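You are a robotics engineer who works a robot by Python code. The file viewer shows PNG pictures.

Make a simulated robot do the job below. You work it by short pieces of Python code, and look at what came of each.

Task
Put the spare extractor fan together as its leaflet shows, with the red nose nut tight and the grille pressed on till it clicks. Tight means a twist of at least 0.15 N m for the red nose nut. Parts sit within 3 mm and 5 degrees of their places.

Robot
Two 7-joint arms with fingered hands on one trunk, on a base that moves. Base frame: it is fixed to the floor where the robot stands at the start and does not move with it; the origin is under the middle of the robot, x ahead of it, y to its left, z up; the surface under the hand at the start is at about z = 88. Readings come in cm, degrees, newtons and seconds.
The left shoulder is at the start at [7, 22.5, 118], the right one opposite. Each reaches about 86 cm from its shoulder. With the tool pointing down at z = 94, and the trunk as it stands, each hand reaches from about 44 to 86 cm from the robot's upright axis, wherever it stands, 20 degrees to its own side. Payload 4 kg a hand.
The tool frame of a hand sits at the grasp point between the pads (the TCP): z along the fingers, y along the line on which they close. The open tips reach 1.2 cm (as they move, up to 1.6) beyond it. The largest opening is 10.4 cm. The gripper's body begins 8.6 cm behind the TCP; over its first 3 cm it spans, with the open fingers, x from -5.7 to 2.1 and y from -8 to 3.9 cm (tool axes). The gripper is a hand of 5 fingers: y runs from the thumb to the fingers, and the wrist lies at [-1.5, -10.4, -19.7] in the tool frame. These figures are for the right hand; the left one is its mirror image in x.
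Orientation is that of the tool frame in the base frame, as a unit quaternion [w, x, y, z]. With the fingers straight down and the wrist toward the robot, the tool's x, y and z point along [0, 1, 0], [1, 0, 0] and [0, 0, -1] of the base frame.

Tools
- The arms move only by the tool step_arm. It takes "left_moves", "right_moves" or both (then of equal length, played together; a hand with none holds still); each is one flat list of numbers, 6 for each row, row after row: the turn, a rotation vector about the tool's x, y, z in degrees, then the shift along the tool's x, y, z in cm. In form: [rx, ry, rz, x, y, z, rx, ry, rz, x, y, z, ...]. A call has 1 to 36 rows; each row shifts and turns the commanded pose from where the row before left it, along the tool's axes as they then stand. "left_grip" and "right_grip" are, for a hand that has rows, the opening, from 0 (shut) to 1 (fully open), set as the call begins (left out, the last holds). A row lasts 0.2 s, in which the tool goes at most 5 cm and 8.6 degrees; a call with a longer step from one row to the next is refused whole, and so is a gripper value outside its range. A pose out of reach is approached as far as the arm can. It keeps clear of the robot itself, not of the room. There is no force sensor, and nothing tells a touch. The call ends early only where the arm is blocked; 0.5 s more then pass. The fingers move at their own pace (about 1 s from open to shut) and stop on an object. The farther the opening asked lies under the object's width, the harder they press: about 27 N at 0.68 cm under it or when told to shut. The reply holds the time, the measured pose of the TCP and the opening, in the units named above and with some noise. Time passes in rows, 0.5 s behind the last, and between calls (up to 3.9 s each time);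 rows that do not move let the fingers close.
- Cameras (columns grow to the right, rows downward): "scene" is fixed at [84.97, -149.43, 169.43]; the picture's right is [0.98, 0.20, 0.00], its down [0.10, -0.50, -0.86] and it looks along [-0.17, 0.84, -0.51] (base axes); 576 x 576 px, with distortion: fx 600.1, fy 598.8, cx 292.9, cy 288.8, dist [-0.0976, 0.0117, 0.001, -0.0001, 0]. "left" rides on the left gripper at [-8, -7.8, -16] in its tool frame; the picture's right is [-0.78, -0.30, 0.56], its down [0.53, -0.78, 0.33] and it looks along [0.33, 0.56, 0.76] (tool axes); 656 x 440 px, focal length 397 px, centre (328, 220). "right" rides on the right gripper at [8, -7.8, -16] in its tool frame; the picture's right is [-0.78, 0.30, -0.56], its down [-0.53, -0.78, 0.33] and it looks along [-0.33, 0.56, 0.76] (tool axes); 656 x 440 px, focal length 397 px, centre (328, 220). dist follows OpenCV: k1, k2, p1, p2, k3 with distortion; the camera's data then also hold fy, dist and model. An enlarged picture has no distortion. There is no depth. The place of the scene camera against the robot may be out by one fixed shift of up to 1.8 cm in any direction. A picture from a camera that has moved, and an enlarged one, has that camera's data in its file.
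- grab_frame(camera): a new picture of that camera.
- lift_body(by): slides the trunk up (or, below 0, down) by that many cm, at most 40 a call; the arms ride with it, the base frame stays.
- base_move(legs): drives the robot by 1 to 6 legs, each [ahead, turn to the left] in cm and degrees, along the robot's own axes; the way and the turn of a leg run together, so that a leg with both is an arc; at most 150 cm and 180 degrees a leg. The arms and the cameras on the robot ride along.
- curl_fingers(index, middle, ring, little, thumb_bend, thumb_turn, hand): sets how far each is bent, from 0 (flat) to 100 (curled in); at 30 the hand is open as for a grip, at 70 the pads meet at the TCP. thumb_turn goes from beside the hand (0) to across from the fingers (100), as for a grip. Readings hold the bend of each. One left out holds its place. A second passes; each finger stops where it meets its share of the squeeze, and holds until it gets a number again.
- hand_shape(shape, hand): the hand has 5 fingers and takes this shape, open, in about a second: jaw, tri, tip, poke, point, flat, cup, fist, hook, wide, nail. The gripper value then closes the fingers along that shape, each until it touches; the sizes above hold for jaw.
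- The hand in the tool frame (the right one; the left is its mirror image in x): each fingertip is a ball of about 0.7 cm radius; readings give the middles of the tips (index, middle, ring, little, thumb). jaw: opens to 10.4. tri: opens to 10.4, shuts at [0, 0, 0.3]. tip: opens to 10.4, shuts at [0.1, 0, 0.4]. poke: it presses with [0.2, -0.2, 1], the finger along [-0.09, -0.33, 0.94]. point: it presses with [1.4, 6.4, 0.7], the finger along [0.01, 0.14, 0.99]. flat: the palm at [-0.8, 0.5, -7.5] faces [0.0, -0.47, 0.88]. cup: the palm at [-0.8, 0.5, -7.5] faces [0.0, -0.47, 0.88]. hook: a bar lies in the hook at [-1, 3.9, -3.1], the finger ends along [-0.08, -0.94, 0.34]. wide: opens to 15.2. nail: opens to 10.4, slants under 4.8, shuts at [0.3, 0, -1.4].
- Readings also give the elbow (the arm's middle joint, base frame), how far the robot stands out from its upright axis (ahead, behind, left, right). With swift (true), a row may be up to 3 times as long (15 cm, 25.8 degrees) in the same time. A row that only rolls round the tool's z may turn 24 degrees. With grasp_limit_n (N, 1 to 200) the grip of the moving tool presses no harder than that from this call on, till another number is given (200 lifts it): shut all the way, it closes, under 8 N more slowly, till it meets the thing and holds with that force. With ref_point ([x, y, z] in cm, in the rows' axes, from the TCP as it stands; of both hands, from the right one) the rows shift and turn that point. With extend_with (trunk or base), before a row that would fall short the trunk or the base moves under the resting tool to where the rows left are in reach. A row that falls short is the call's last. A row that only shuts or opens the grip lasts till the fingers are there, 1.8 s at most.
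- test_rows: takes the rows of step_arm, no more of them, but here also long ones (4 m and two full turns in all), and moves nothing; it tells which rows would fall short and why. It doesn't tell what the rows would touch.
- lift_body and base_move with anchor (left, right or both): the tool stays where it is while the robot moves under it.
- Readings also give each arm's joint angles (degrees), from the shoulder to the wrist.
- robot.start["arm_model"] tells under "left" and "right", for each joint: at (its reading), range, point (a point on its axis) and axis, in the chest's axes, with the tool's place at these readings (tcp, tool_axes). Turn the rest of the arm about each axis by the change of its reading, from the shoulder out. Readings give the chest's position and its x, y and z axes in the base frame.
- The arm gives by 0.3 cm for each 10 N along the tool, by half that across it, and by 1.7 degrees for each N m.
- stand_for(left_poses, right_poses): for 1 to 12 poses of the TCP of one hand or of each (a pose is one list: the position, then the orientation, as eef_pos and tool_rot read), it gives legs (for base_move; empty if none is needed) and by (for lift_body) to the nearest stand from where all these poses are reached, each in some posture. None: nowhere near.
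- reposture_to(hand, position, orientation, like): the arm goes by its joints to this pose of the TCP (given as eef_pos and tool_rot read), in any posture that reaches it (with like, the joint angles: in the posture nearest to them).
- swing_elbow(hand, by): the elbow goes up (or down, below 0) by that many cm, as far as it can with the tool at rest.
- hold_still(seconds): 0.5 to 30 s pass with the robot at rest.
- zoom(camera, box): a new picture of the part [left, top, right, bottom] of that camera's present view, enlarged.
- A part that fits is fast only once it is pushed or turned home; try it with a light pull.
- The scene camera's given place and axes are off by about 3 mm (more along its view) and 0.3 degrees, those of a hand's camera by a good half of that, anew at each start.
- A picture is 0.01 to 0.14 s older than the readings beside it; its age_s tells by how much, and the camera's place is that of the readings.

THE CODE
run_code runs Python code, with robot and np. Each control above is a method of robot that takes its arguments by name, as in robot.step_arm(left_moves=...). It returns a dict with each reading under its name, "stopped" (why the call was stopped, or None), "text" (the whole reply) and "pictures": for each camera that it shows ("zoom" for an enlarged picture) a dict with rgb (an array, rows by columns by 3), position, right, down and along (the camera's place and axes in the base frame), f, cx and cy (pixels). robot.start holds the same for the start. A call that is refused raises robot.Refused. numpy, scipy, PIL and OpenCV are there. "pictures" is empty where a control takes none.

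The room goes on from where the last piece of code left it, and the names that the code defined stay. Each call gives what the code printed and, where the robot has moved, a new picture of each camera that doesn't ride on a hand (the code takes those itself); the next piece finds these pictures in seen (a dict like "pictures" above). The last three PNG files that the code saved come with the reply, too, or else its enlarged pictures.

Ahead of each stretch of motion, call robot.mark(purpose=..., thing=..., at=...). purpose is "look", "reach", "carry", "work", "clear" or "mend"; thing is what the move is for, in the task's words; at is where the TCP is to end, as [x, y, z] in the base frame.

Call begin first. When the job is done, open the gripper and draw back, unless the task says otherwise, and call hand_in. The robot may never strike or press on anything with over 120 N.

Request:
begin()

```text
The code runs in /workdir/runs/start0.
time: 0.0
left_eef_pos: [50.0, -9.69, 113.47]
left_tool_rot: [0.0, 0.707, 0.707, 0.0]
left_opening: 10.37
left_shape: jaw
left_bend: [30.0, 30.0, 30.0, 30.0, 30.0, 97.0]
left_fingertips: [[-0.69, 5.85, 0.35], [1.14, 5.87, 0.37], [2.85, 5.96, -0.01], [4.29, 5.71, -1.91], [-0.01, -5.92, 0.22]]
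left_joint angles: [100.4, 1.9, -74.1, 92.4, 63.1, -104.5, 83.3]
left_elbow: [39.12, 21.52, 124.36]
right_eef_pos: [36.06, -47.31, 122.9]
right_tool_rot: [0.001, 0.707, 0.707, 0.0]
right_opening: 10.37
right_shape: jaw
right_bend: [30.0, 30.0, 30.0, 30.0, 30.0, 97.0]
right_fingertips: [[0.62, 5.81, 0.25], [-1.02, 5.88, 0.4], [-2.82, 5.94, -0.01], [-4.29, 5.75, -1.95], [0.0, -5.9, 0.16]]
right_joint angles: [57.6, 104.4, -16.2, 108.8, 104.4, -90.3, 14.3]
right_elbow: [1.59, -54.69, 123.87]
trunk travel left (down, up): [-67.5, 26.5]
robot x, y, heading: [0.05, 0.13, 0.3]
stands out: [57.6, 27.0, 30.8, 61.4]
chest position: [0.05, 0.01, 118.04]
chest axes: [[1.0, 0.0, -0.0002], [0.0, 1.0, 0.0002], [0.0002, -0.0002, 1.0]]
at 0 s; pictures: scene
```

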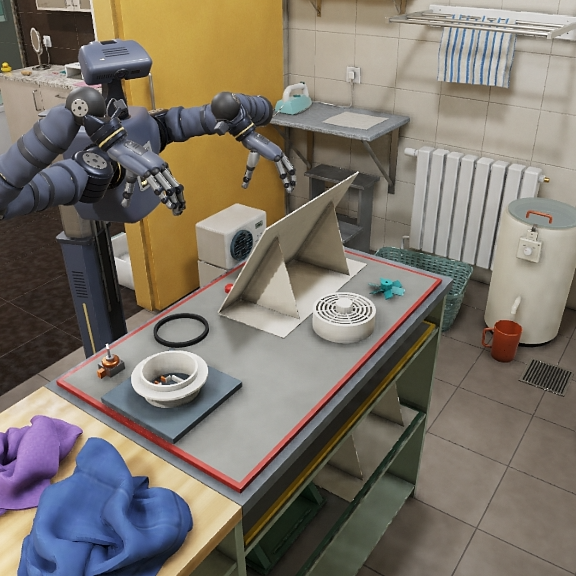

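```python
from PIL import Image
import json
print(robot.start.keys())
for k,v in robot.start.items():
    if k not in ('pictures','text'): print(k, v)
def save(p,name):
    Image.fromarray(np.asarray(p['rgb']).astype(np.uint8)).save(name)
L=robot.grab_frame(camera='left'); R=robot.grab_frame(camera='right')
print(L['text']); 
save(L['pictures']['left'],'l0.png'); save(R['pictures']['right'],'r0.png')
z=robot.zoom(camera='scene',box=[60,160,460,500]); save(z['pictures']['zoom'],'z0.png')
print({k:v for k,v in z['pictures']['zoom'].items() if k!='rgb'})
print({k:v for k,v in L['pictures']['left'].items() if k!='rgb'})
print({k:v for k,v in robot.start['pictures']['scene'].items() if k!='rgb'})
```

```text
dict_keys(['stopped', 'text', 'time', 'left_eef_pos', 'left_tool_rot', 'left_opening', 'left_shape', 'left_bend', 'left_fingertips', 'left_joint angles', 'left_elbow', 'right_eef_pos', 'right_tool_rot', 'right_opening', 'right_shape', 'right_bend', 'right_fingertips', 'right_joint angles', 'right_elbow', 'trunk travel left (down, up)', 'robot x, y, heading', 'stands out', 'chest position', 'chest axes', 'pictures', 'arm_model'])
stopped None
time 0.0
left_eef_pos [50.0, -9.69, 113.47]
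left_tool_rot [0.0, 0.707, 0.707, 0.0]
left_opening 10.37
left_shape jaw
left_bend [30.0, 30.0, 30.0, 30.0, 30.0, 97.0]
left_fingertips [[-0.69, 5.85, 0.35], [1.14, 5.87, 0.37], [2.85, 5.96, -0.01], [4.29, 5.71, -1.91], [-0.01, -5.92, 0.22]]
left_joint angles [100.4, 1.9, -74.1, 92.4, 63.1, -104.5, 83.3]
left_elbow [39.12, 21.52, 124.36]
right_eef_pos [36.06, -47.31, 122.9]
right_tool_rot [0.001, 0.707, 0.707, 0.0]
right_opening 10.37
right_shape jaw
right_bend [30.0, 30.0, 30.0, 30.0, 30.0, 97.0]
right_fingertips [[0.62, 5.81, 0.25], [-1.02, 5.88, 0.4], [-2.82, 5.94, -0.01], [-4.29, 5.75, -1.95], [0.0, -5.9, 0.16]]
right_joint angles [57.6, 104.4, -16.2, 108.8, 104.4, -90.3, 14.3]
right_elbow [1.59, -54.69, 123.87]
trunk travel left (down, up) [-67.5, 26.5]
robot x, y, heading [0.05, 0.13, 0.3]
stands out [57.6, 27.0, 30.8, 61.4]
chest position [0.05, 0.01, 118.04]
chest axes [[1.0, 0.0, -0.0002], [0.0, 1.0, 0.0002], [0.0002, -0.0002, 1.0]]
arm_model {'left': {'at': [100.36, 1.86, -74.08, 92.41, 63.1, -104.47, 83.31], 'range': [[-66.0, 170.0], [-23.0, 147.0], [-147.0, 147.0], [2.0, 144.0], [-164.0, 164.0], [-115.0, 115.0], [-172.0, 172.0]], 'point': [[6.98, 15.53, 0.0], [6.98, 22.53, 0.0], [16.72, 22.85, 1.78], [39.39, 21.67, 6.49], [40.76, 12.12, 9.53], [39.49, -8.15, 15.17], [42.8, -8.15, 10.78]], 'axis': [[0.0, -1.0, 0.0002], [-0.1799, 0.0002, 0.9837], [-0.9832, -0.0324, -0.1798], [0.1818, -0.2744, -0.9443], [0.0601, 0.9616, -0.2678], [-0.7931, -0.1169, -0.5978], [-0.6019, 0.0001, 0.7986]], 'slides': [False, False, False, False, False, False, False], 'tcp': [49.94, -9.65, -4.55], 'tool_axes': [[-0.0002, 1.0, -0.0003], [1.0, 0.0002, 0.0001], [0.0001, -0.0003, -1.0]]}, 'right': {'at': [57.61, 104.45, -16.22, 108.81, 104.37, -90.29, 14.27], 'range': [[-66.0, 170.0], [-23.0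, 147.0], [-147.0, 147.0], [2.0, 144.0], [-164.0, 164.0], [-115.0, 115.0], [-172.0, 172.0]], 'point': [[6.98, -15.47, 0.01], [6.98, -22.47, 0.01], [4.9, -32.06, 1.34], [1.51, -54.57, 5.76], [9.24, -54.0, 12.27], [25.49, -48.81, 24.65], [28.8, -48.81, 20.26]], 'axis': [[0.0, -1.0, 0.0002], [-0.5355, -0.0002, -0.8445], [-0.2107, -0.9683, 0.1339], [-0.6357, 0.2398, 0.7338], [0.7709, 0.2464, 0.5874], [0.1965, -0.9692, 0.1487], [0.602, -0.0005, -0.7985]], 'slides': [False, False, False, False, False, False, False], 'tcp': [35.94, -47.32, 4.93], 'tool_axes': [[0.0003, 1.0, -0.0003], [1.0, -0.0003, 0.0002], [0.0002, -0.0003, -1.0]]}}
taken
{'position': array([  84.97, -149.43,  169.43]), 'right': array([0.9802, 0.198 , 0.    ]), 'down': array([ 0.1017, -0.5035, -0.858 ]), 'along': array([-0.1699,  0.841 , -0.5136]), 'f': 843.8, 'cx': 336.3, 'cy': 227.9, 'age_s': 0.116}
{'position': array([ 42.05, -17.73, 129.28]), 'right': array([-0.2968, -0.7756, -0.5571]), 'down': array([-0.7762,  0.5358, -0.3324]), 'along': array([ 0.5563,  0.3338, -0.761 ]), 'f': 396.9, 'cx': 328.0, 'cy': 220.0, 'age_s': 0.137}
{'position': array([  84.97, -149.43,  169.43]), 'right': array([0.9802, 0.198 , 0.    ]), 'down': array([ 0.1017, -0.5035, -0.858 ]), 'along': array([-0.1699,  0.841 , -0.5136]), 'f': 600.1, 'cx': 292.9, 'cy': 288.8, 'fy': 598.8, 'dist': array([-0.0976,  0.0117,  0.001 , -0.0001,  0.    ]), 'model': 'radial', 'age_s': 0.116}
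at 0 s; pictures: l0.png, r0.png, z0.png
```

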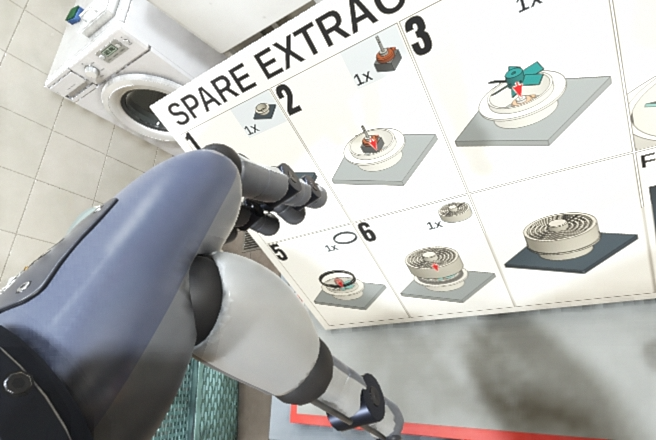

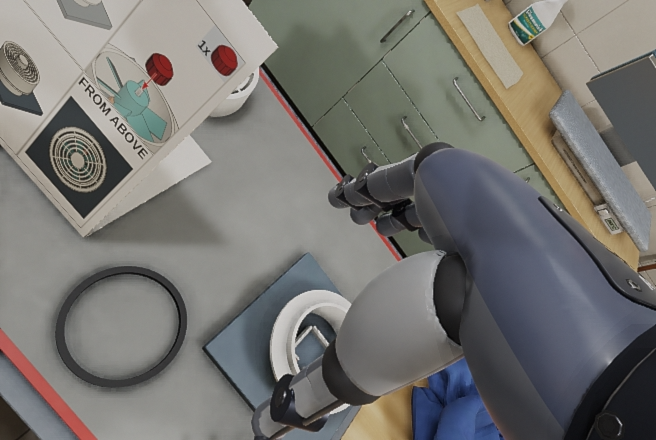

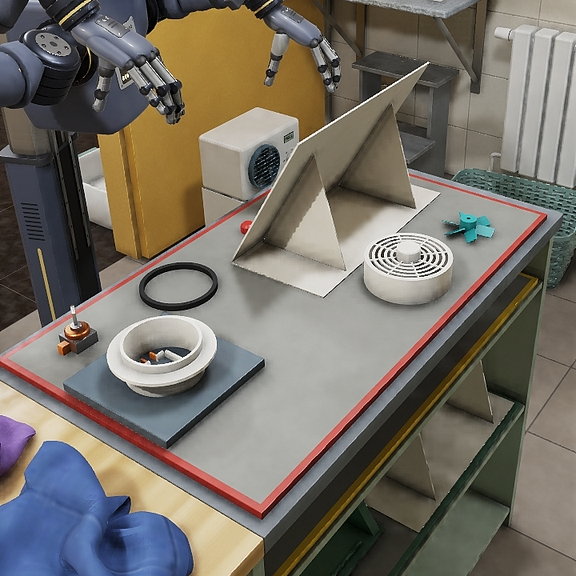

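```python
def Z(cam,box,name):
    z=robot.zoom(camera=cam,box=box); p=z['pictures']['zoom']; save(p,name); return p
a=Z('left',[180,50,400,210],'a.png');b=Z('left',[400,0,656,190],'b.png');c=Z('left',[270,180,520,330],'c.png')
```

```text
at 0 s; pictures: a.png, b.png, c.png
```

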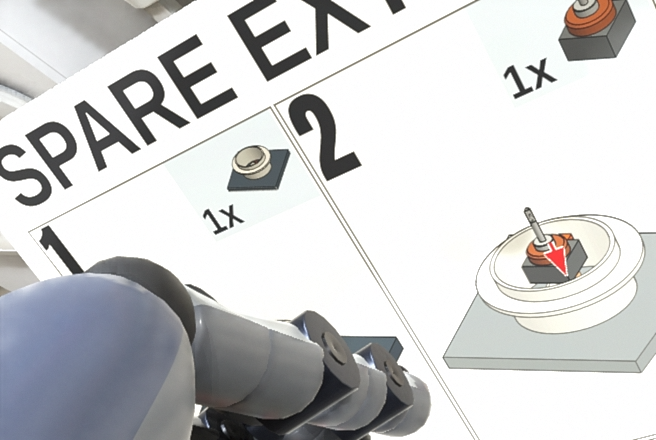

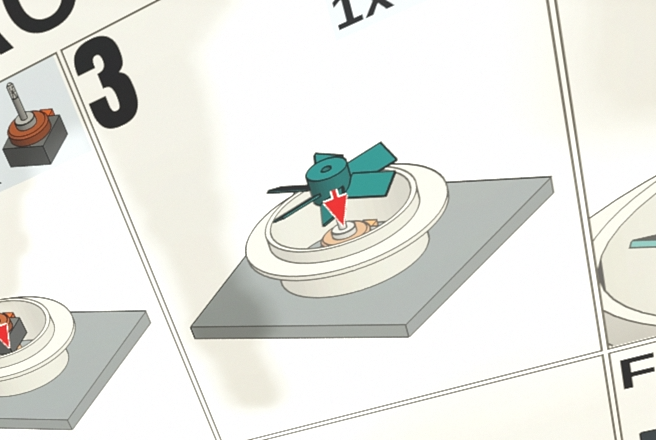

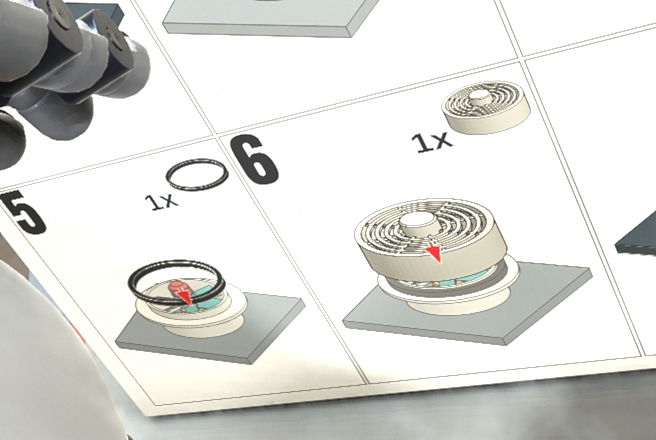

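```python
a=Z('right',[10,0,280,230],'a.png');b=Z('scene',[120,335,220,435],'b.png');c=Z('scene',[70,325,150,405],'c.png')
```

```text
at 0 s; pictures: a.png, b.png, c.png
```

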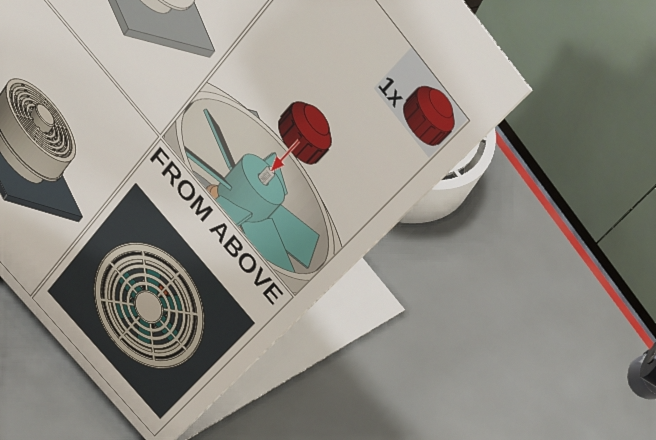

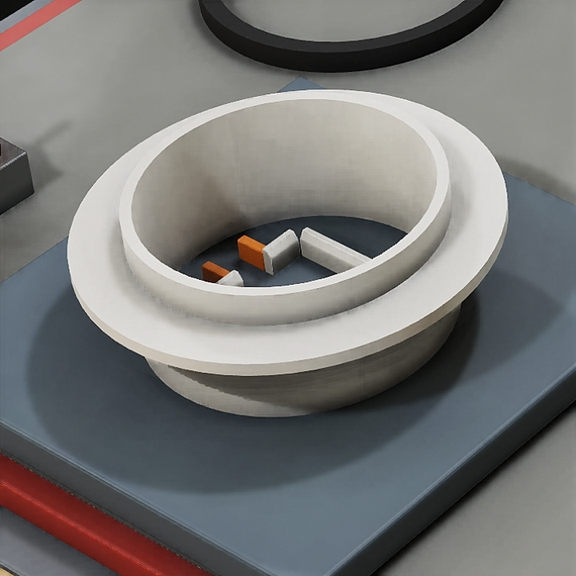

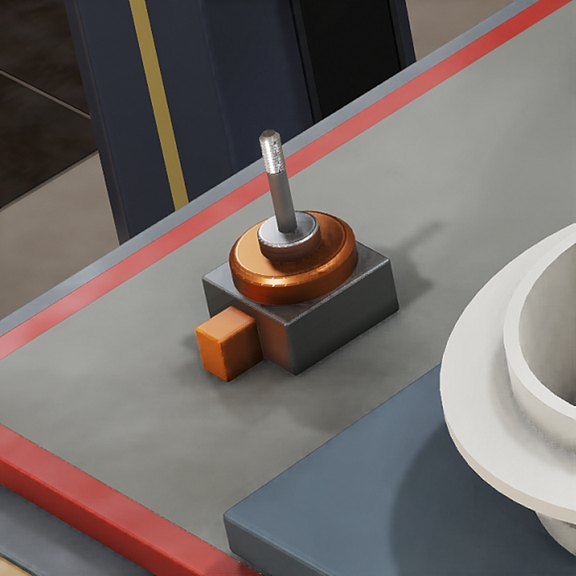

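```python
a=Z('scene',[305,280,385,360],'a.png');b=Z('scene',[360,260,420,320],'b.png');c=Z('scene',[140,270,250,380],'c.png')
```

```text
at 0 s; pictures: a.png, b.png, c.png
```

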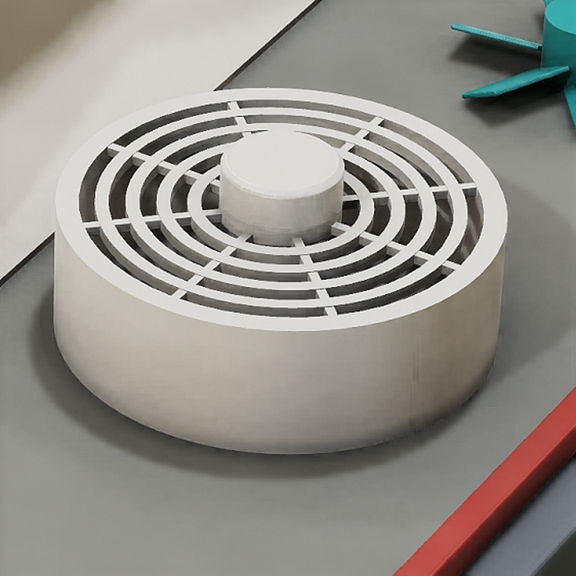

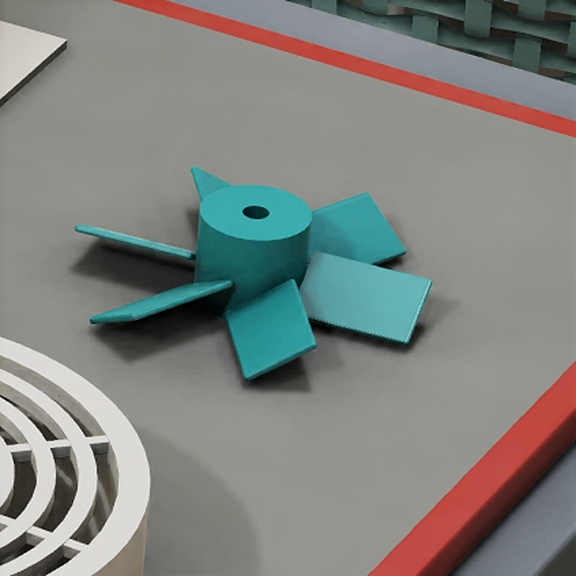

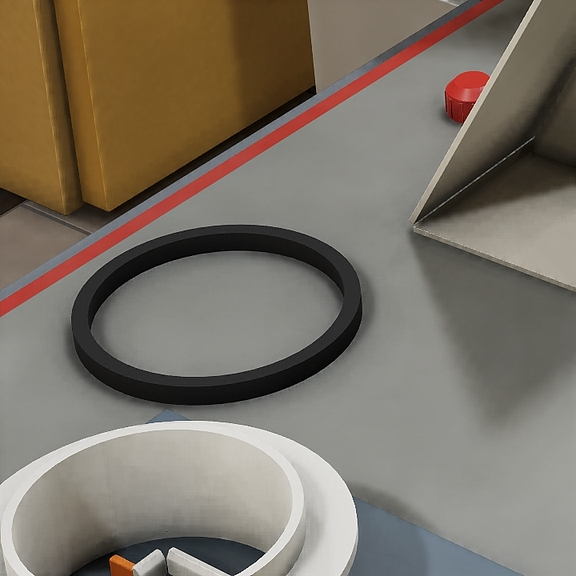

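```python
a=Z('left',[325,110,445,190],'a.png');b=Z('right',[200,245,410,440],'b.png');c=Z('right',[90,20,250,160],'c.png')
```

```text
at 0 s; pictures: a.png, b.png, c.png
```

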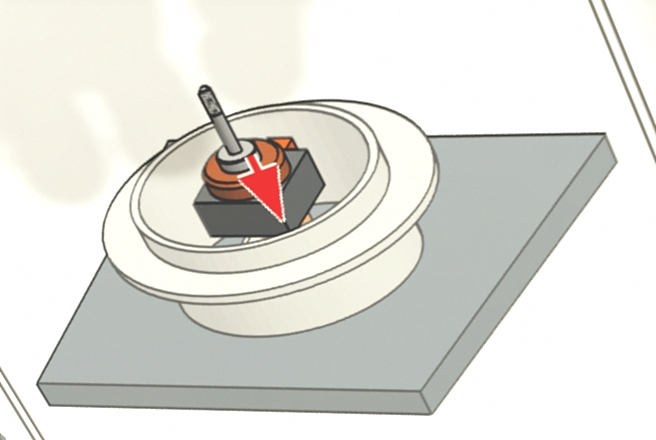

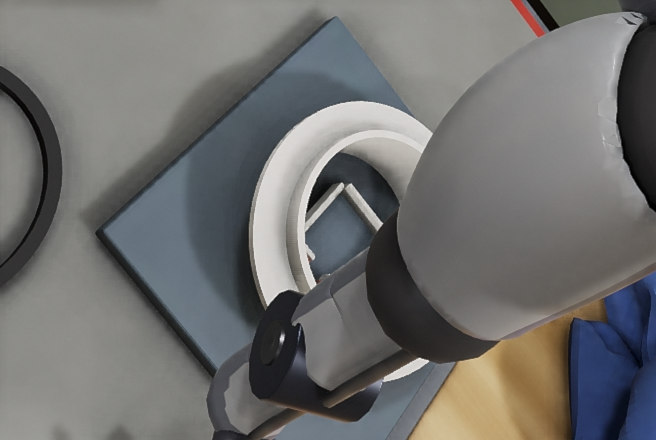

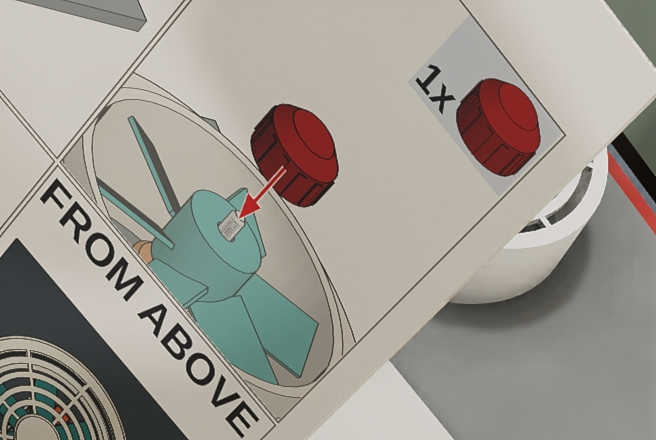

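```python
import cv2
from scipy.spatial.transform import Rotation as Rot
from scipy.optimize import least_squares
from PIL import ImageDraw
np.set_printoptions(precision=2,suppress=True,linewidth=150)
def ray(p,u,v):
    if 'dist' in p and p.get('dist') is not None:
        K=np.array([[p['f'],0,p['cx']],[0,p.get('fy',p['f']),p['cy']],[0,0,1.]])
        x,y=cv2.undistortPoints(np.array([[[u,v]]],float),K,np.array(p['dist'],float))[0,0]
    else:
        x,y=(u-p['cx'])/p['f'],(v-p['cy'])/p['f']
    d=x*np.array(p['right'])+y*np.array(p['down'])+np.array(p['along'])
    return np.array(p['position'],float),d/np.linalg.norm(d)
def hit(p,u,v,z):
    o,d=ray(p,u,v); return o+d*(z-o[2])/d[2]
def proj(p,X):
    X=np.atleast_2d(np.array(X,float))-np.array(p['position'])
    x=X@np.array(p['right']);y=X@np.array(p['down']);z=X@np.array(p['along'])
    x=x/z;y=y/z
    if 'dist' in p and p.get('dist') is not None:
        k1,k2,p1,p2,k3=p['dist'];r2=x*x+y*y;s=1+k1*r2+k2*r2*r2+k3*r2**3
        x,y=x*s+2*p1*x*y+p2*(r2+2*x*x),y*s+p1*(r2+2*y*y)+2*p2*x*y
    return np.stack([p['cx']+p['f']*x,p['cy']+p.get('fy',p['f'])*y],1)
def tri(obs):
    A=np.zeros((3,3));b=np.zeros(3);rs=[]
    for p,u,v in obs:
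        o,d=ray(p,u,v);M=np.eye(3)-np.outer(d,d);A+=M;b+=M@o;rs.append((o,M))
    X=np.linalg.solve(A,b)
    return X,[float(np.linalg.norm(M@(X-o))) for o,M in rs]
S0=robot.start['pictures']['scene'];L0=L['pictures']['left'];R0=R['pictures']['right']
sH=Z('scene',[120,335,220,435],'sH.png');sM=Z('scene',[70,325,150,405],'sM.png');sG=Z('scene',[305,280,385,360],'sG.png');sI=Z('scene',[360,260,420,320],'sI.png');sR=Z('scene',[140,270,250,380],'sR.png')
rH=Z('right',[200,245,410,440],'rH.png')
for n,(p,u,v,z) in dict(motor=(sM,298,330,88),grille=(sG,276,335,88),imp=(sI,252,290,88),ring=(sR,217,322,88),nut=(sR,468,112,88),lf1=(sR,413,228,88),plate1=(sM,226,550,88),plate2=(S0,174,443,88),plate3=(S0,242,388,88)).items():
    print(n,hit(p,u,v,z))
print('R ring',hit(R0,121,326,88.5),'R lf',hit(R0,85,236,88),'plate',hit(rH,97,233,89.5),hit(rH,335,17,89.5))
for u,v in [(238,492),(56,384),(442,280),(222,278)]: print(hit(S0,u,v,88))
print('lf',[hit(S0,u,v,88) for u,v in [(219,314),(284,338),(367,264)]])
print('lf top',tri([(sR,412,224),(R0,85,236)]))
sB=Z('scene',[40,290,260,510],'a.png');rA=Z('right',[30,240,220,400],'b.png');sF=Z('scene',[200,160,400,360],'c.png')
```

```text
motor [ 26.32 -58.04  88.  ]
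grille [ 73.38 -30.99  88.  ]
imp [ 82.34 -11.9   88.  ]
ring [ 36.   -40.75  88.  ]
nut [ 41.89 -20.7   88.  ]
lf1 [ 42.4  -31.51  88.  ]
plate1 [ 28.85 -67.75  88.  ]
plate2 [ 47.43 -75.31  88.  ]
plate3 [ 55.63 -57.53  88.  ]
R ring [ 36.8  -42.58  88.5 ] R lf [ 43.89 -33.95  88.  ] plate [ 38.22 -51.76  89.5 ] [ 57.1  -59.92  89.5 ]
[ 62.22 -83.93  88.  ]
[ 16.65 -64.53  88.  ]
[96.94 -3.44 88.  ]
[ 37.93 -14.28  88.  ]
lf [array([ 42.53, -31.62,  88.  ]), array([ 60.42, -38.37,  88.  ]), array([75.96,  1.58, 88.  ])]
lf top (array([ 43.29, -34.15,  90.03]), [0.028414479059541226, 0.028414479059534262])
at 0 s; pictures: a.png, b.png, c.png
```

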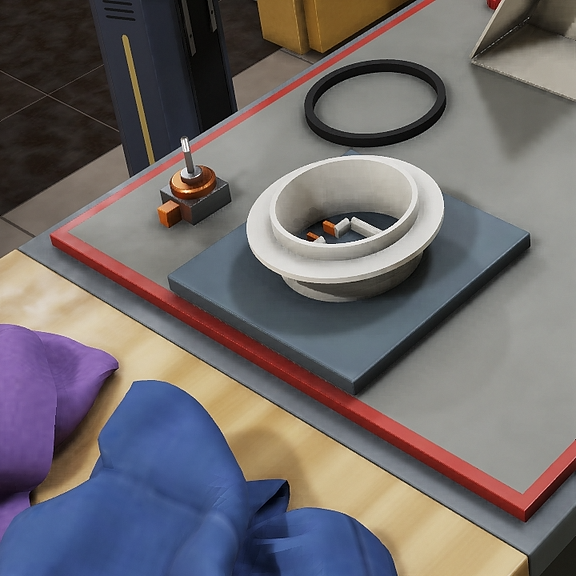

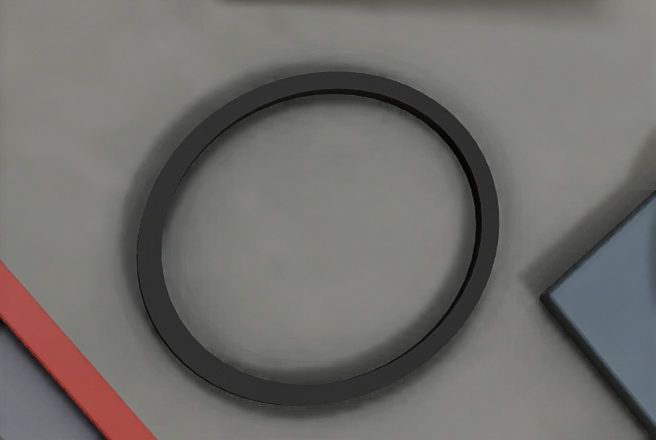

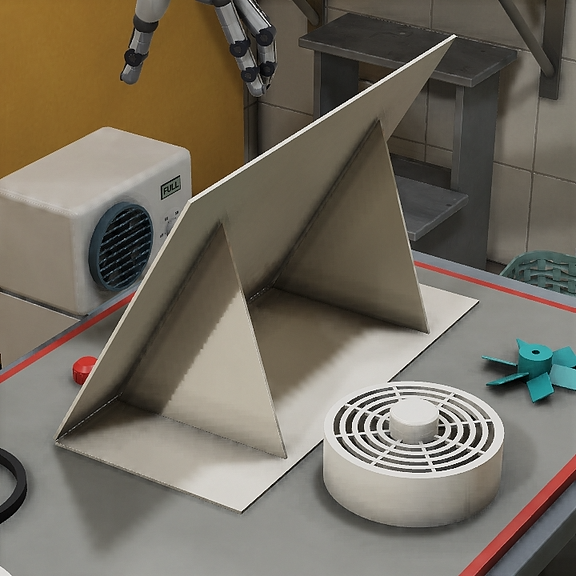

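```python
def Q2R(q): return Rot.from_quat([q[1],q[2],q[3],q[0]]).as_matrix()
def R2Q(M):
    q=Rot.from_matrix(M).as_quat(); return [float(q[3]),float(q[0]),float(q[1]),float(q[2])]
def tips(r,h): return np.array(r[h+'_eef_pos'])+np.array(r[h+'_fingertips'])@Q2R(r[h+'_tool_rot']).T
def draw(p,name,pts=(),lines=(),scale=1,circ=None):
    im=Image.fromarray(np.asarray(p['rgb']).astype(np.uint8))
    if scale!=1: im=im.resize((int(im.width*scale),int(im.height*scale)),Image.LANCZOS)
    d=ImageDraw.Draw(im)
    for X in pts:
        u,v=(proj(p,X)[0]+0.5)*scale-0.5
        d.line([u-4,v,u+4,v],fill=(255,0,255));d.line([u,v-4,u,v+4],fill=(255,0,255))
        if circ:
            r=circ*p['f']/np.dot(np.array(X)-p['position'],p['along'])*scale
            d.ellipse([u-r,v-r,u+r,v+r],outline=(0,255,0))
    cols=[(0,255,0),(255,0,255),(255,255,0),(0,200,255),(255,80,0)]
    for i,l in enumerate(lines):
        uv=(proj(p,l)+0.5)*scale-0.5; d.line([tuple(x) for x in uv],fill=cols[i%5],width=1)
    im.save(name)
st=robot.start
hR=Z('scene',[110,140,210,240],'a.png');hL=Z('scene',[220,120,320,220],'b.png')
draw(hR,'a.png',tips(st,'right'),circ=0.7,scale=1.5);draw(hL,'b.png',tips(st,'left'),circ=0.7,scale=1.5)
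print(proj(hR,tips(st,'right'))*1.5,proj(hL,tips(st,'left'))*1.5,hR['f'],hL['f'])
draw(R0,'c.png',tips(st,'right'),circ=0.7,scale=1.5)
```

```text
[[624.11 590.76]
 [602.39 624.64]
 [574.72 639.36]
 [533.86 584.39]
 [143.69 559.04]] [[594.06 617.38]
 [607.17 595.68]
 [621.48 563.48]
 [622.82 486.32]
 [216.09 576.17]] 3367.5 3393.1
at 0 s; pictures: a.png, b.png, c.png
```

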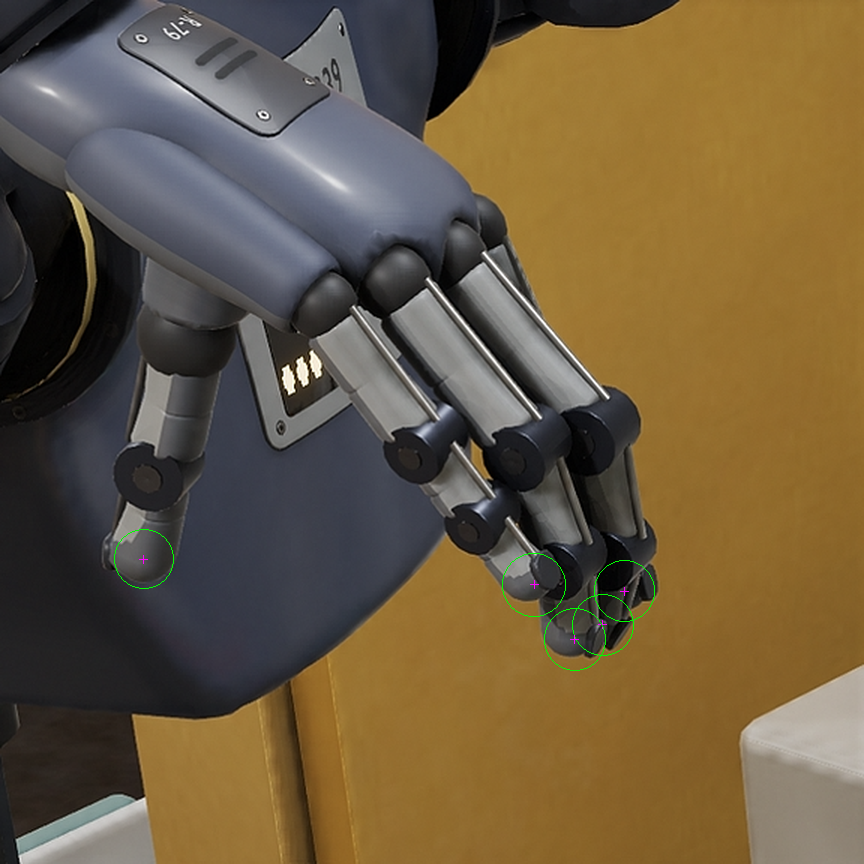

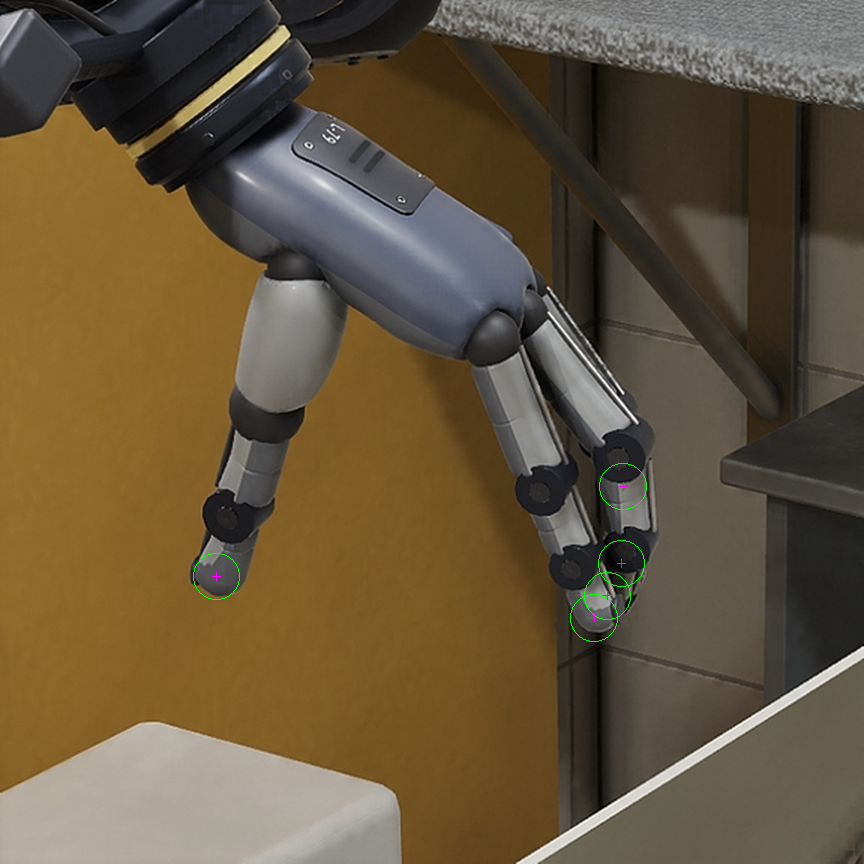

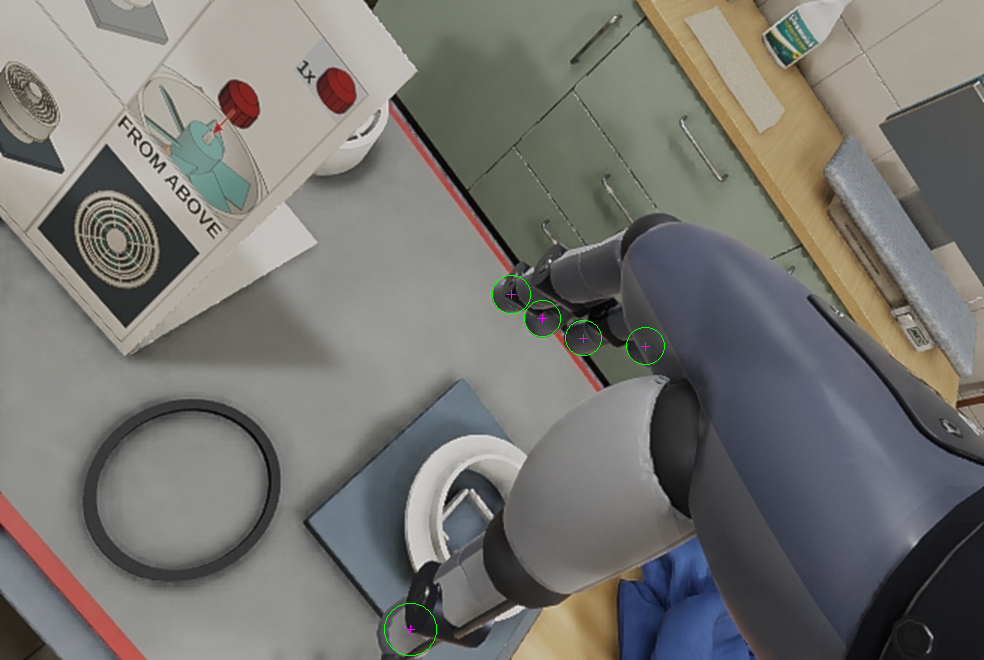

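```python
rP=Z('right',[180,130,330,400],'a.png')
sP=Z('scene',[95,345,255,450],'b.png')
rF=Z('right',[60,20,300,250],'c.png')
```

```text
at 0 s; pictures: a.png, b.png, c.png
```

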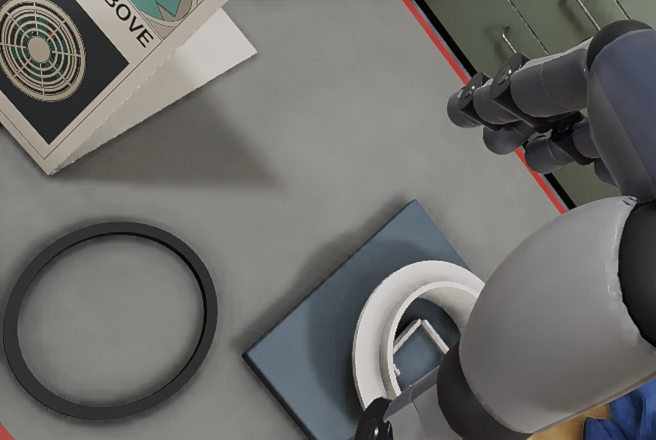

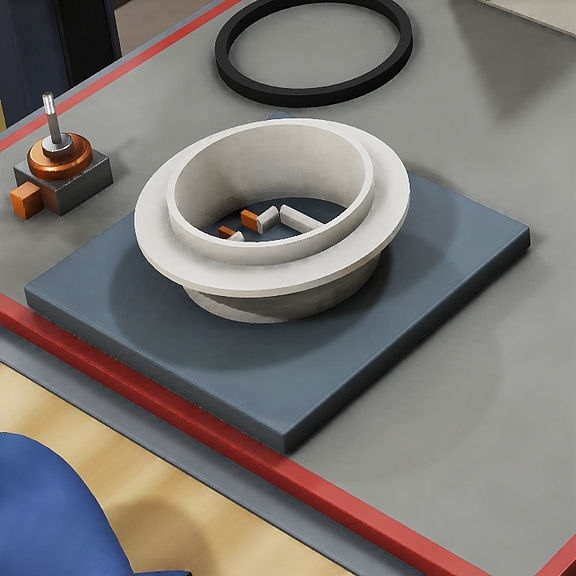

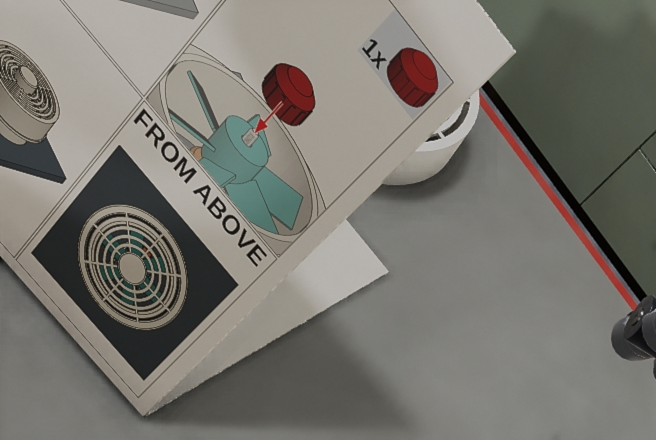

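```python
print('plate FL top',tri([(rP,414,201),(sP,529,227)]))
print('plate NL top',tri([(rP,244,355),(sP,281,110)]))
print('leaflet base back',tri([(rF,388,272),(sF,243,511)]))
print('leaflet front',tri([(rF,146,415),(sF,55,441)]))
print('leaflet top R',tri([(rF,515,50),(sF,190,200)]))
print('leaflet top L',tri([(L0,151,106),(sF,453,35)]))
def circ(c,r,z=None,n=90):
    t=np.linspace(0,2*np.pi,n); z=c[2] if z is None else z
    return np.stack([c[0]+r*np.cos(t),c[1]+r*np.sin(t),np.full(n,z)],1)
def fitc(obs,z0,fixz=False):
    P=np.array([hit(p,u,v,z0) for p,u,v in obs]);c=P.mean(0);r=np.linalg.norm(P-c,axis=1).mean()
    def f(x):
        z=z0 if fixz else x[3]
        return [np.hypot(*(hit(p,u,v,z)[:2]-x[:2]))-x[2] for p,u,v in obs]
    s=least_squares(f,[c[0],c[1],r,z0]); return s.x,np.abs(s.fun).max()
def O(p,l): return [(p,u,v) for u,v in l]
print('ring outer top',fitc(O(rA,[(338,71),(499,215),(137,256),(290,404),(200,126),(440,107),(430,355)])+O(sR,[(72,322),(240,225),(361,296),(200,386),(130,252),(310,357)]),90))
print('ring inner top',fitc(O(rA,[(338,89),(482,215),(162,256),(290,383)])+O(sR,[(88,319),(240,235),(345,296),(200,376)]),90))
print('housing rim out',fitc(O(sH,[(119,212),(300,93),(451,178),(250,295),(180,122),(400,256)])+O(rH,[(365,130),(296,230),(320,156),(420,143),(306,291)]),96))
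print('housing rim in',fitc(O(sH,[(131,210),(300,99),(437,178),(250,286)])+O(rH,[(365,138),(304,230),(328,160)]),96))
print('flange',fitc(O(sH,[(67,245),(508,205),(260,364),(310,89),(430,315),(130,335)])+O(rH,[(365,101),(254,230),(290,130),(420,120)]),95))
```

```text
plate FL top (array([ 56.1 , -59.19,  91.14]), [0.10502338369152098, 0.10502338369149639])
plate NL top (array([ 38.05, -51.37,  91.12]), [0.09598949215939877, 0.09598949215940239])
leaflet base back (array([ 60.94, -40.91,  89.87]), [0.1567054543901106, 0.15670545439011424])
leaflet front (array([ 43.28, -34.16,  89.96]), [0.09430981120328859, 0.09430981120329551])
leaflet top R (array([ 56.93, -39.4 , 116.01]), [0.10087645178330103, 0.10087645178327423])
leaflet top L (array([ 71.97,  -0.43, 115.77]), [0.18196633378042437, 0.181966333780425])
ring outer top (array([ 36.99, -42.8 ,   6.29,  90.56]), np.float64(0.13544031004293178))
ring inner top (array([ 36.98, -42.82,   5.59,  90.57]), np.float64(0.10934991251181891))
housing rim out (array([ 43.21, -64.4 ,   5.64,  96.58]), np.float64(0.14840990614326888))
housing rim in (array([ 43.24, -64.41,   5.14,  96.61]), np.float64(0.039136137318473097))
flange (array([ 43.31, -64.45,   7.46,  95.37]), np.float64(0.09076615753805228))
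at 0 s; pictures: none, as the robot has not moved
```

```python
ZT=89.7
def onvert(p,u,v,xy):
    o,d=ray(p,u,v); t=np.dot(np.array(xy[:2])-o[:2],d[:2])/np.dot(d[:2],d[:2]); return o+t*d
b1=hit(sM,295,375,ZT);b2=hit(sM,398,308,ZT)
t1=onvert(sM,286,324,b1);t2=onvert(sM,390,260,b2);print(b1,b2,t1,t2)
zt=t1[2];t3=hit(sM,202,278,zt);print(t3,np.linalg.norm(t3-t1),np.linalg.norm(t2-t1),np.degrees(np.arctan2(*(t2-t1)[1::-1])),np.degrees(np.arctan2(*(t3-t1)[1::-1])))
mc=(t2+t3)/2;print('motor c',mc)
print('shaft top',onvert(sM,269,134,mc),'collar top',onvert(sM,288,230,mc),'disc top',onvert(sM,291,243,mc))
print('disc',hit(sM,229,257,92.6),hit(sM,356,245,92.6),'collar',hit(sM,258,233,93.4),hit(sM,319,229,93.4),'shaft',hit(sM,265,175,95),hit(sM,286,172,95))
k1=hit(sM,226,382,ZT);k2=hit(sM,263,359,ZT);print('tab',k1,k2,onvert(sM,219,343,k1),hit(sM,195,329,91.3),hit(sM,231,306,91.3),hit(sM,255,319,91.3))
print('grille bottom',fitc(O(sG,[(54,335),(100,402),(200,446),(290,454),(400,434),(470,385),(496,335)]),ZT,True))
for z in (93.5,94,94.5): print('grille top',z,fitc(O(sG,[(55,205),(280,88),(508,210),(285,331),(130,112),(430,112),(130,300),(440,300)]),z,True))
print('imp',[hit(sI,256,212,z) for z in (92,92.5,93)],hit(sI,200,212,92.5),hit(sI,312,212,92.5),hit(sI,242,212,92.5),hit(sI,270,212,92.5))
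print([hit(sI,u,v,ZT) for u,v in [(408,344),(247,380),(405,254)]])
sN=Z('scene',[215,275,245,305],'a.png');sM2=Z('scene',[88,338,130,382],'b.png');sH2=Z('scene',[150,365,190,395],'c.png')
```

```text
[ 28.42 -61.93  89.7 ] [ 30.05 -58.36  89.7 ] [ 28.45 -61.91  91.62] [ 30.07 -58.35  91.53]
[ 24.98 -60.39  91.62] 3.7941700915874716 3.9128179123302815 65.6068617568636 156.24227853517712
motor c [ 27.52 -59.37  91.58]
shaft top [ 27.51 -59.38  96.6 ] collar top [ 27.51 -59.38  93.05] disc top [ 27.52 -59.37  92.56]
disc [ 26.05 -60.42  92.6 ] [ 29.5  -59.12  92.6 ] collar [ 26.96 -60.1   93.4 ] [ 28.66 -59.56  93.4 ] shaft [ 27.08 -59.33  95.  ] [ 27.63 -59.07  95.  ]
tab [ 26.56 -62.64  89.7 ] [ 27.14 -61.43  89.7 ] [ 26.59 -62.62  91.17] [ 25.68 -62.31  91.3 ] [ 26.22 -61.09  91.3 ] [ 27.21 -61.52  91.3 ]
grille bottom (array([ 73.36, -32.86,   7.21,  89.7 ]), np.float64(0.13983189222912173))
grille top 93.5 (array([ 73.38, -31.39,   7.44,  93.5 ]), np.float64(0.3929053291942184))
grille top 94 (array([ 73.45, -32.17,   7.39,  94.  ]), np.float64(0.3903157085682416))
grille top 94.5 (array([ 73.53, -32.95,   7.34,  94.5 ]), np.float64(0.3877288350463859))
imp [array([ 82.3 , -14.54,  92.  ]), array([ 82.32, -15.41,  92.5 ]), array([ 82.34, -16.28,  93.  ])] [ 80.85 -15.7   92.5 ] [ 83.79 -15.11  92.5 ] [ 81.95 -15.48  92.5 ] [ 82.69 -15.33  92.5 ]
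[array([ 86.66, -16.76,  89.7 ]), array([ 82.57, -19.44,  89.7 ]), array([ 86.37, -12.02,  89.7 ])]
at 0 s; pictures: a.png, b.png, c.png
```

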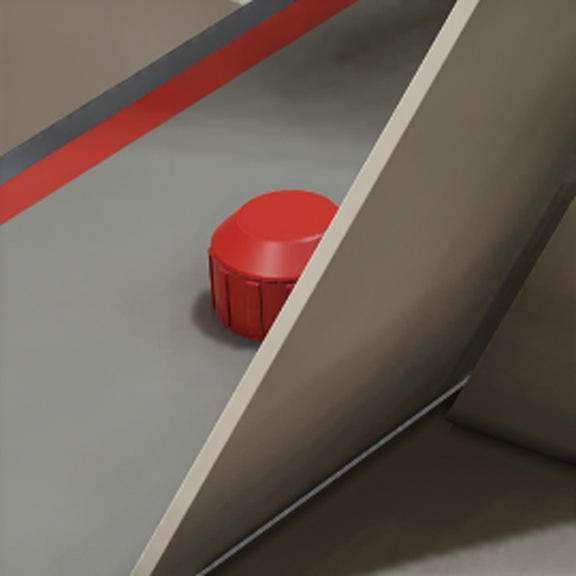

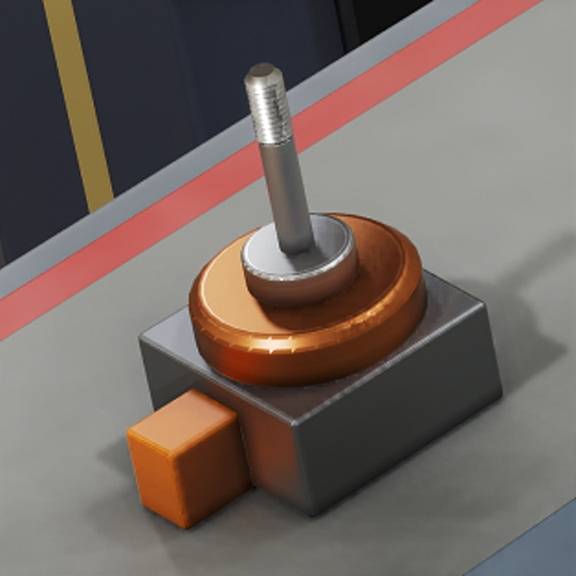

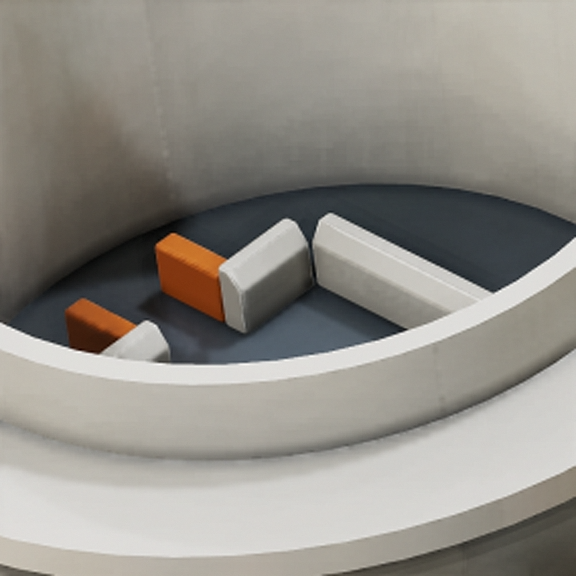

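```python
ZP=91.13
for n,(u,v) in dict(wall_in_bottom_a=(245,333),wall_in_bottom_b=(312,289),wall2_bottom_a=(316,283),wall2_b=(412,330),or_a=(160,290),or_b=(222,322)).items(): print(n,hit(sH2,u,v,ZP))
a_=hit(sH2,160,290,ZP);print('or top',onvert(sH2,155,246,a_))
P4=[hit(sP,529,227,ZP),hit(sP,281,110,ZP),hit(sP,23,288,ZP),hit(sP,286,434,ZP)]
print(np.array(P4),np.mean(P4,0))
for i in range(4):
    d=P4[(i+1)%4]-P4[i];print(np.linalg.norm(d),np.degrees(np.arctan2(d[1],d[0])))
print('nut',fitc(O(sN,[(214,308),(228,328),(256,340)]),ZT,True))
for z in (91.2,91.5,91.8): print(z,hit(sN,287,216,z),hit(sN,237,222,z))
# arm model
AM=robot.start['arm_model']
def fk(h,q,full=False):
    m=AM[h];Rm=np.eye(3);t=np.zeros(3);pts=[]
    for i in range(7):
        p=np.array(m['point'][i]);a=np.array(m['axis'][i]);a=a/np.linalg.norm(a)
        pts.append(Rm@p+t)
        Ri=Rot.from_rotvec(a*np.radians(q[i]-m['at'][i])).as_matrix()
        t=Rm@(p-Ri@p)+t;Rm=Rm@Ri
    T=Rm@np.array(m['tcp'])+t;A=Rm@np.array(m['tool_axes']).T
    return (T,A,np.array(pts)) if full else (T,A)
print(fk('right',st['right_joint angles'],True))
```

```text
wall_in_bottom_a [ 41.49 -62.72  91.13]
wall_in_bottom_b [ 42.06 -61.62  91.13]
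wall2_bottom_a [ 42.07 -61.48  91.13]
wall2_b [ 43.79 -62.19  91.13]
or_a [ 39.94 -62.07  91.13]
or_b [ 41.08 -62.56  91.13]
or top [ 39.96 -62.06  91.93]
[[ 56.17 -59.09  91.13]
 [ 38.14 -51.33  91.13]
 [ 30.23 -69.63  91.13]
 [ 48.48 -77.19  91.13]] [ 43.25 -64.31  91.13]
19.628776100064773 156.71507761833428
19.938737530046005 -113.3641540947975
19.74853441917557 -22.485219506568786
19.663295440182782 66.97808905895549
nut (array([ 43.08, -23.06,   1.43,  89.7 ]), np.float64(1.469703989620541e-07))
91.2 [ 42.89 -22.76  91.2 ] [ 42.11 -23.12  91.2 ]
91.5 [ 43.06 -23.24  91.5 ] [ 42.27 -23.61  91.5 ]
91.8 [ 43.22 -23.73  91.8 ] [ 42.44 -24.09  91.8 ]
(array([ 35.95, -47.29,   4.93]), array([[-0.,  1.,  0.],
       [ 1.,  0.,  0.],
       [ 0.,  0., -1.]]), array([[  6.98, -15.47,   0.01],
       [  6.98, -22.47,   0.01],
       [  4.91, -32.06,   1.34],
       [  1.53, -54.58,   5.75],
       [  9.26, -54.  ,  12.26],
       [ 25.51, -48.81,  24.64],
       [ 28.82, -48.8 ,  20.25]]))
at 0 s; pictures: none, as the robot has not moved
```

```python
a=Z('scene',[0,20,300,320],'a.png');
ch=np.array(st['chest position'])
pts=list(fk('right',st['right_joint angles'],True)[2][[1,3,5]]+ch)+list(fk('left',st['left_joint angles'],True)[2][[1,3,5]]+ch)
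draw(a,'a.png',pts+[L0['position'],R0['position']],circ=5,scale=1.5)
b=Z('scene',[0,150,330,480],'b.png')
c=Z('scene',[180,330,440,576],'c.png')
```

```text
at 0 s; pictures: a.png, b.png, c.png
```

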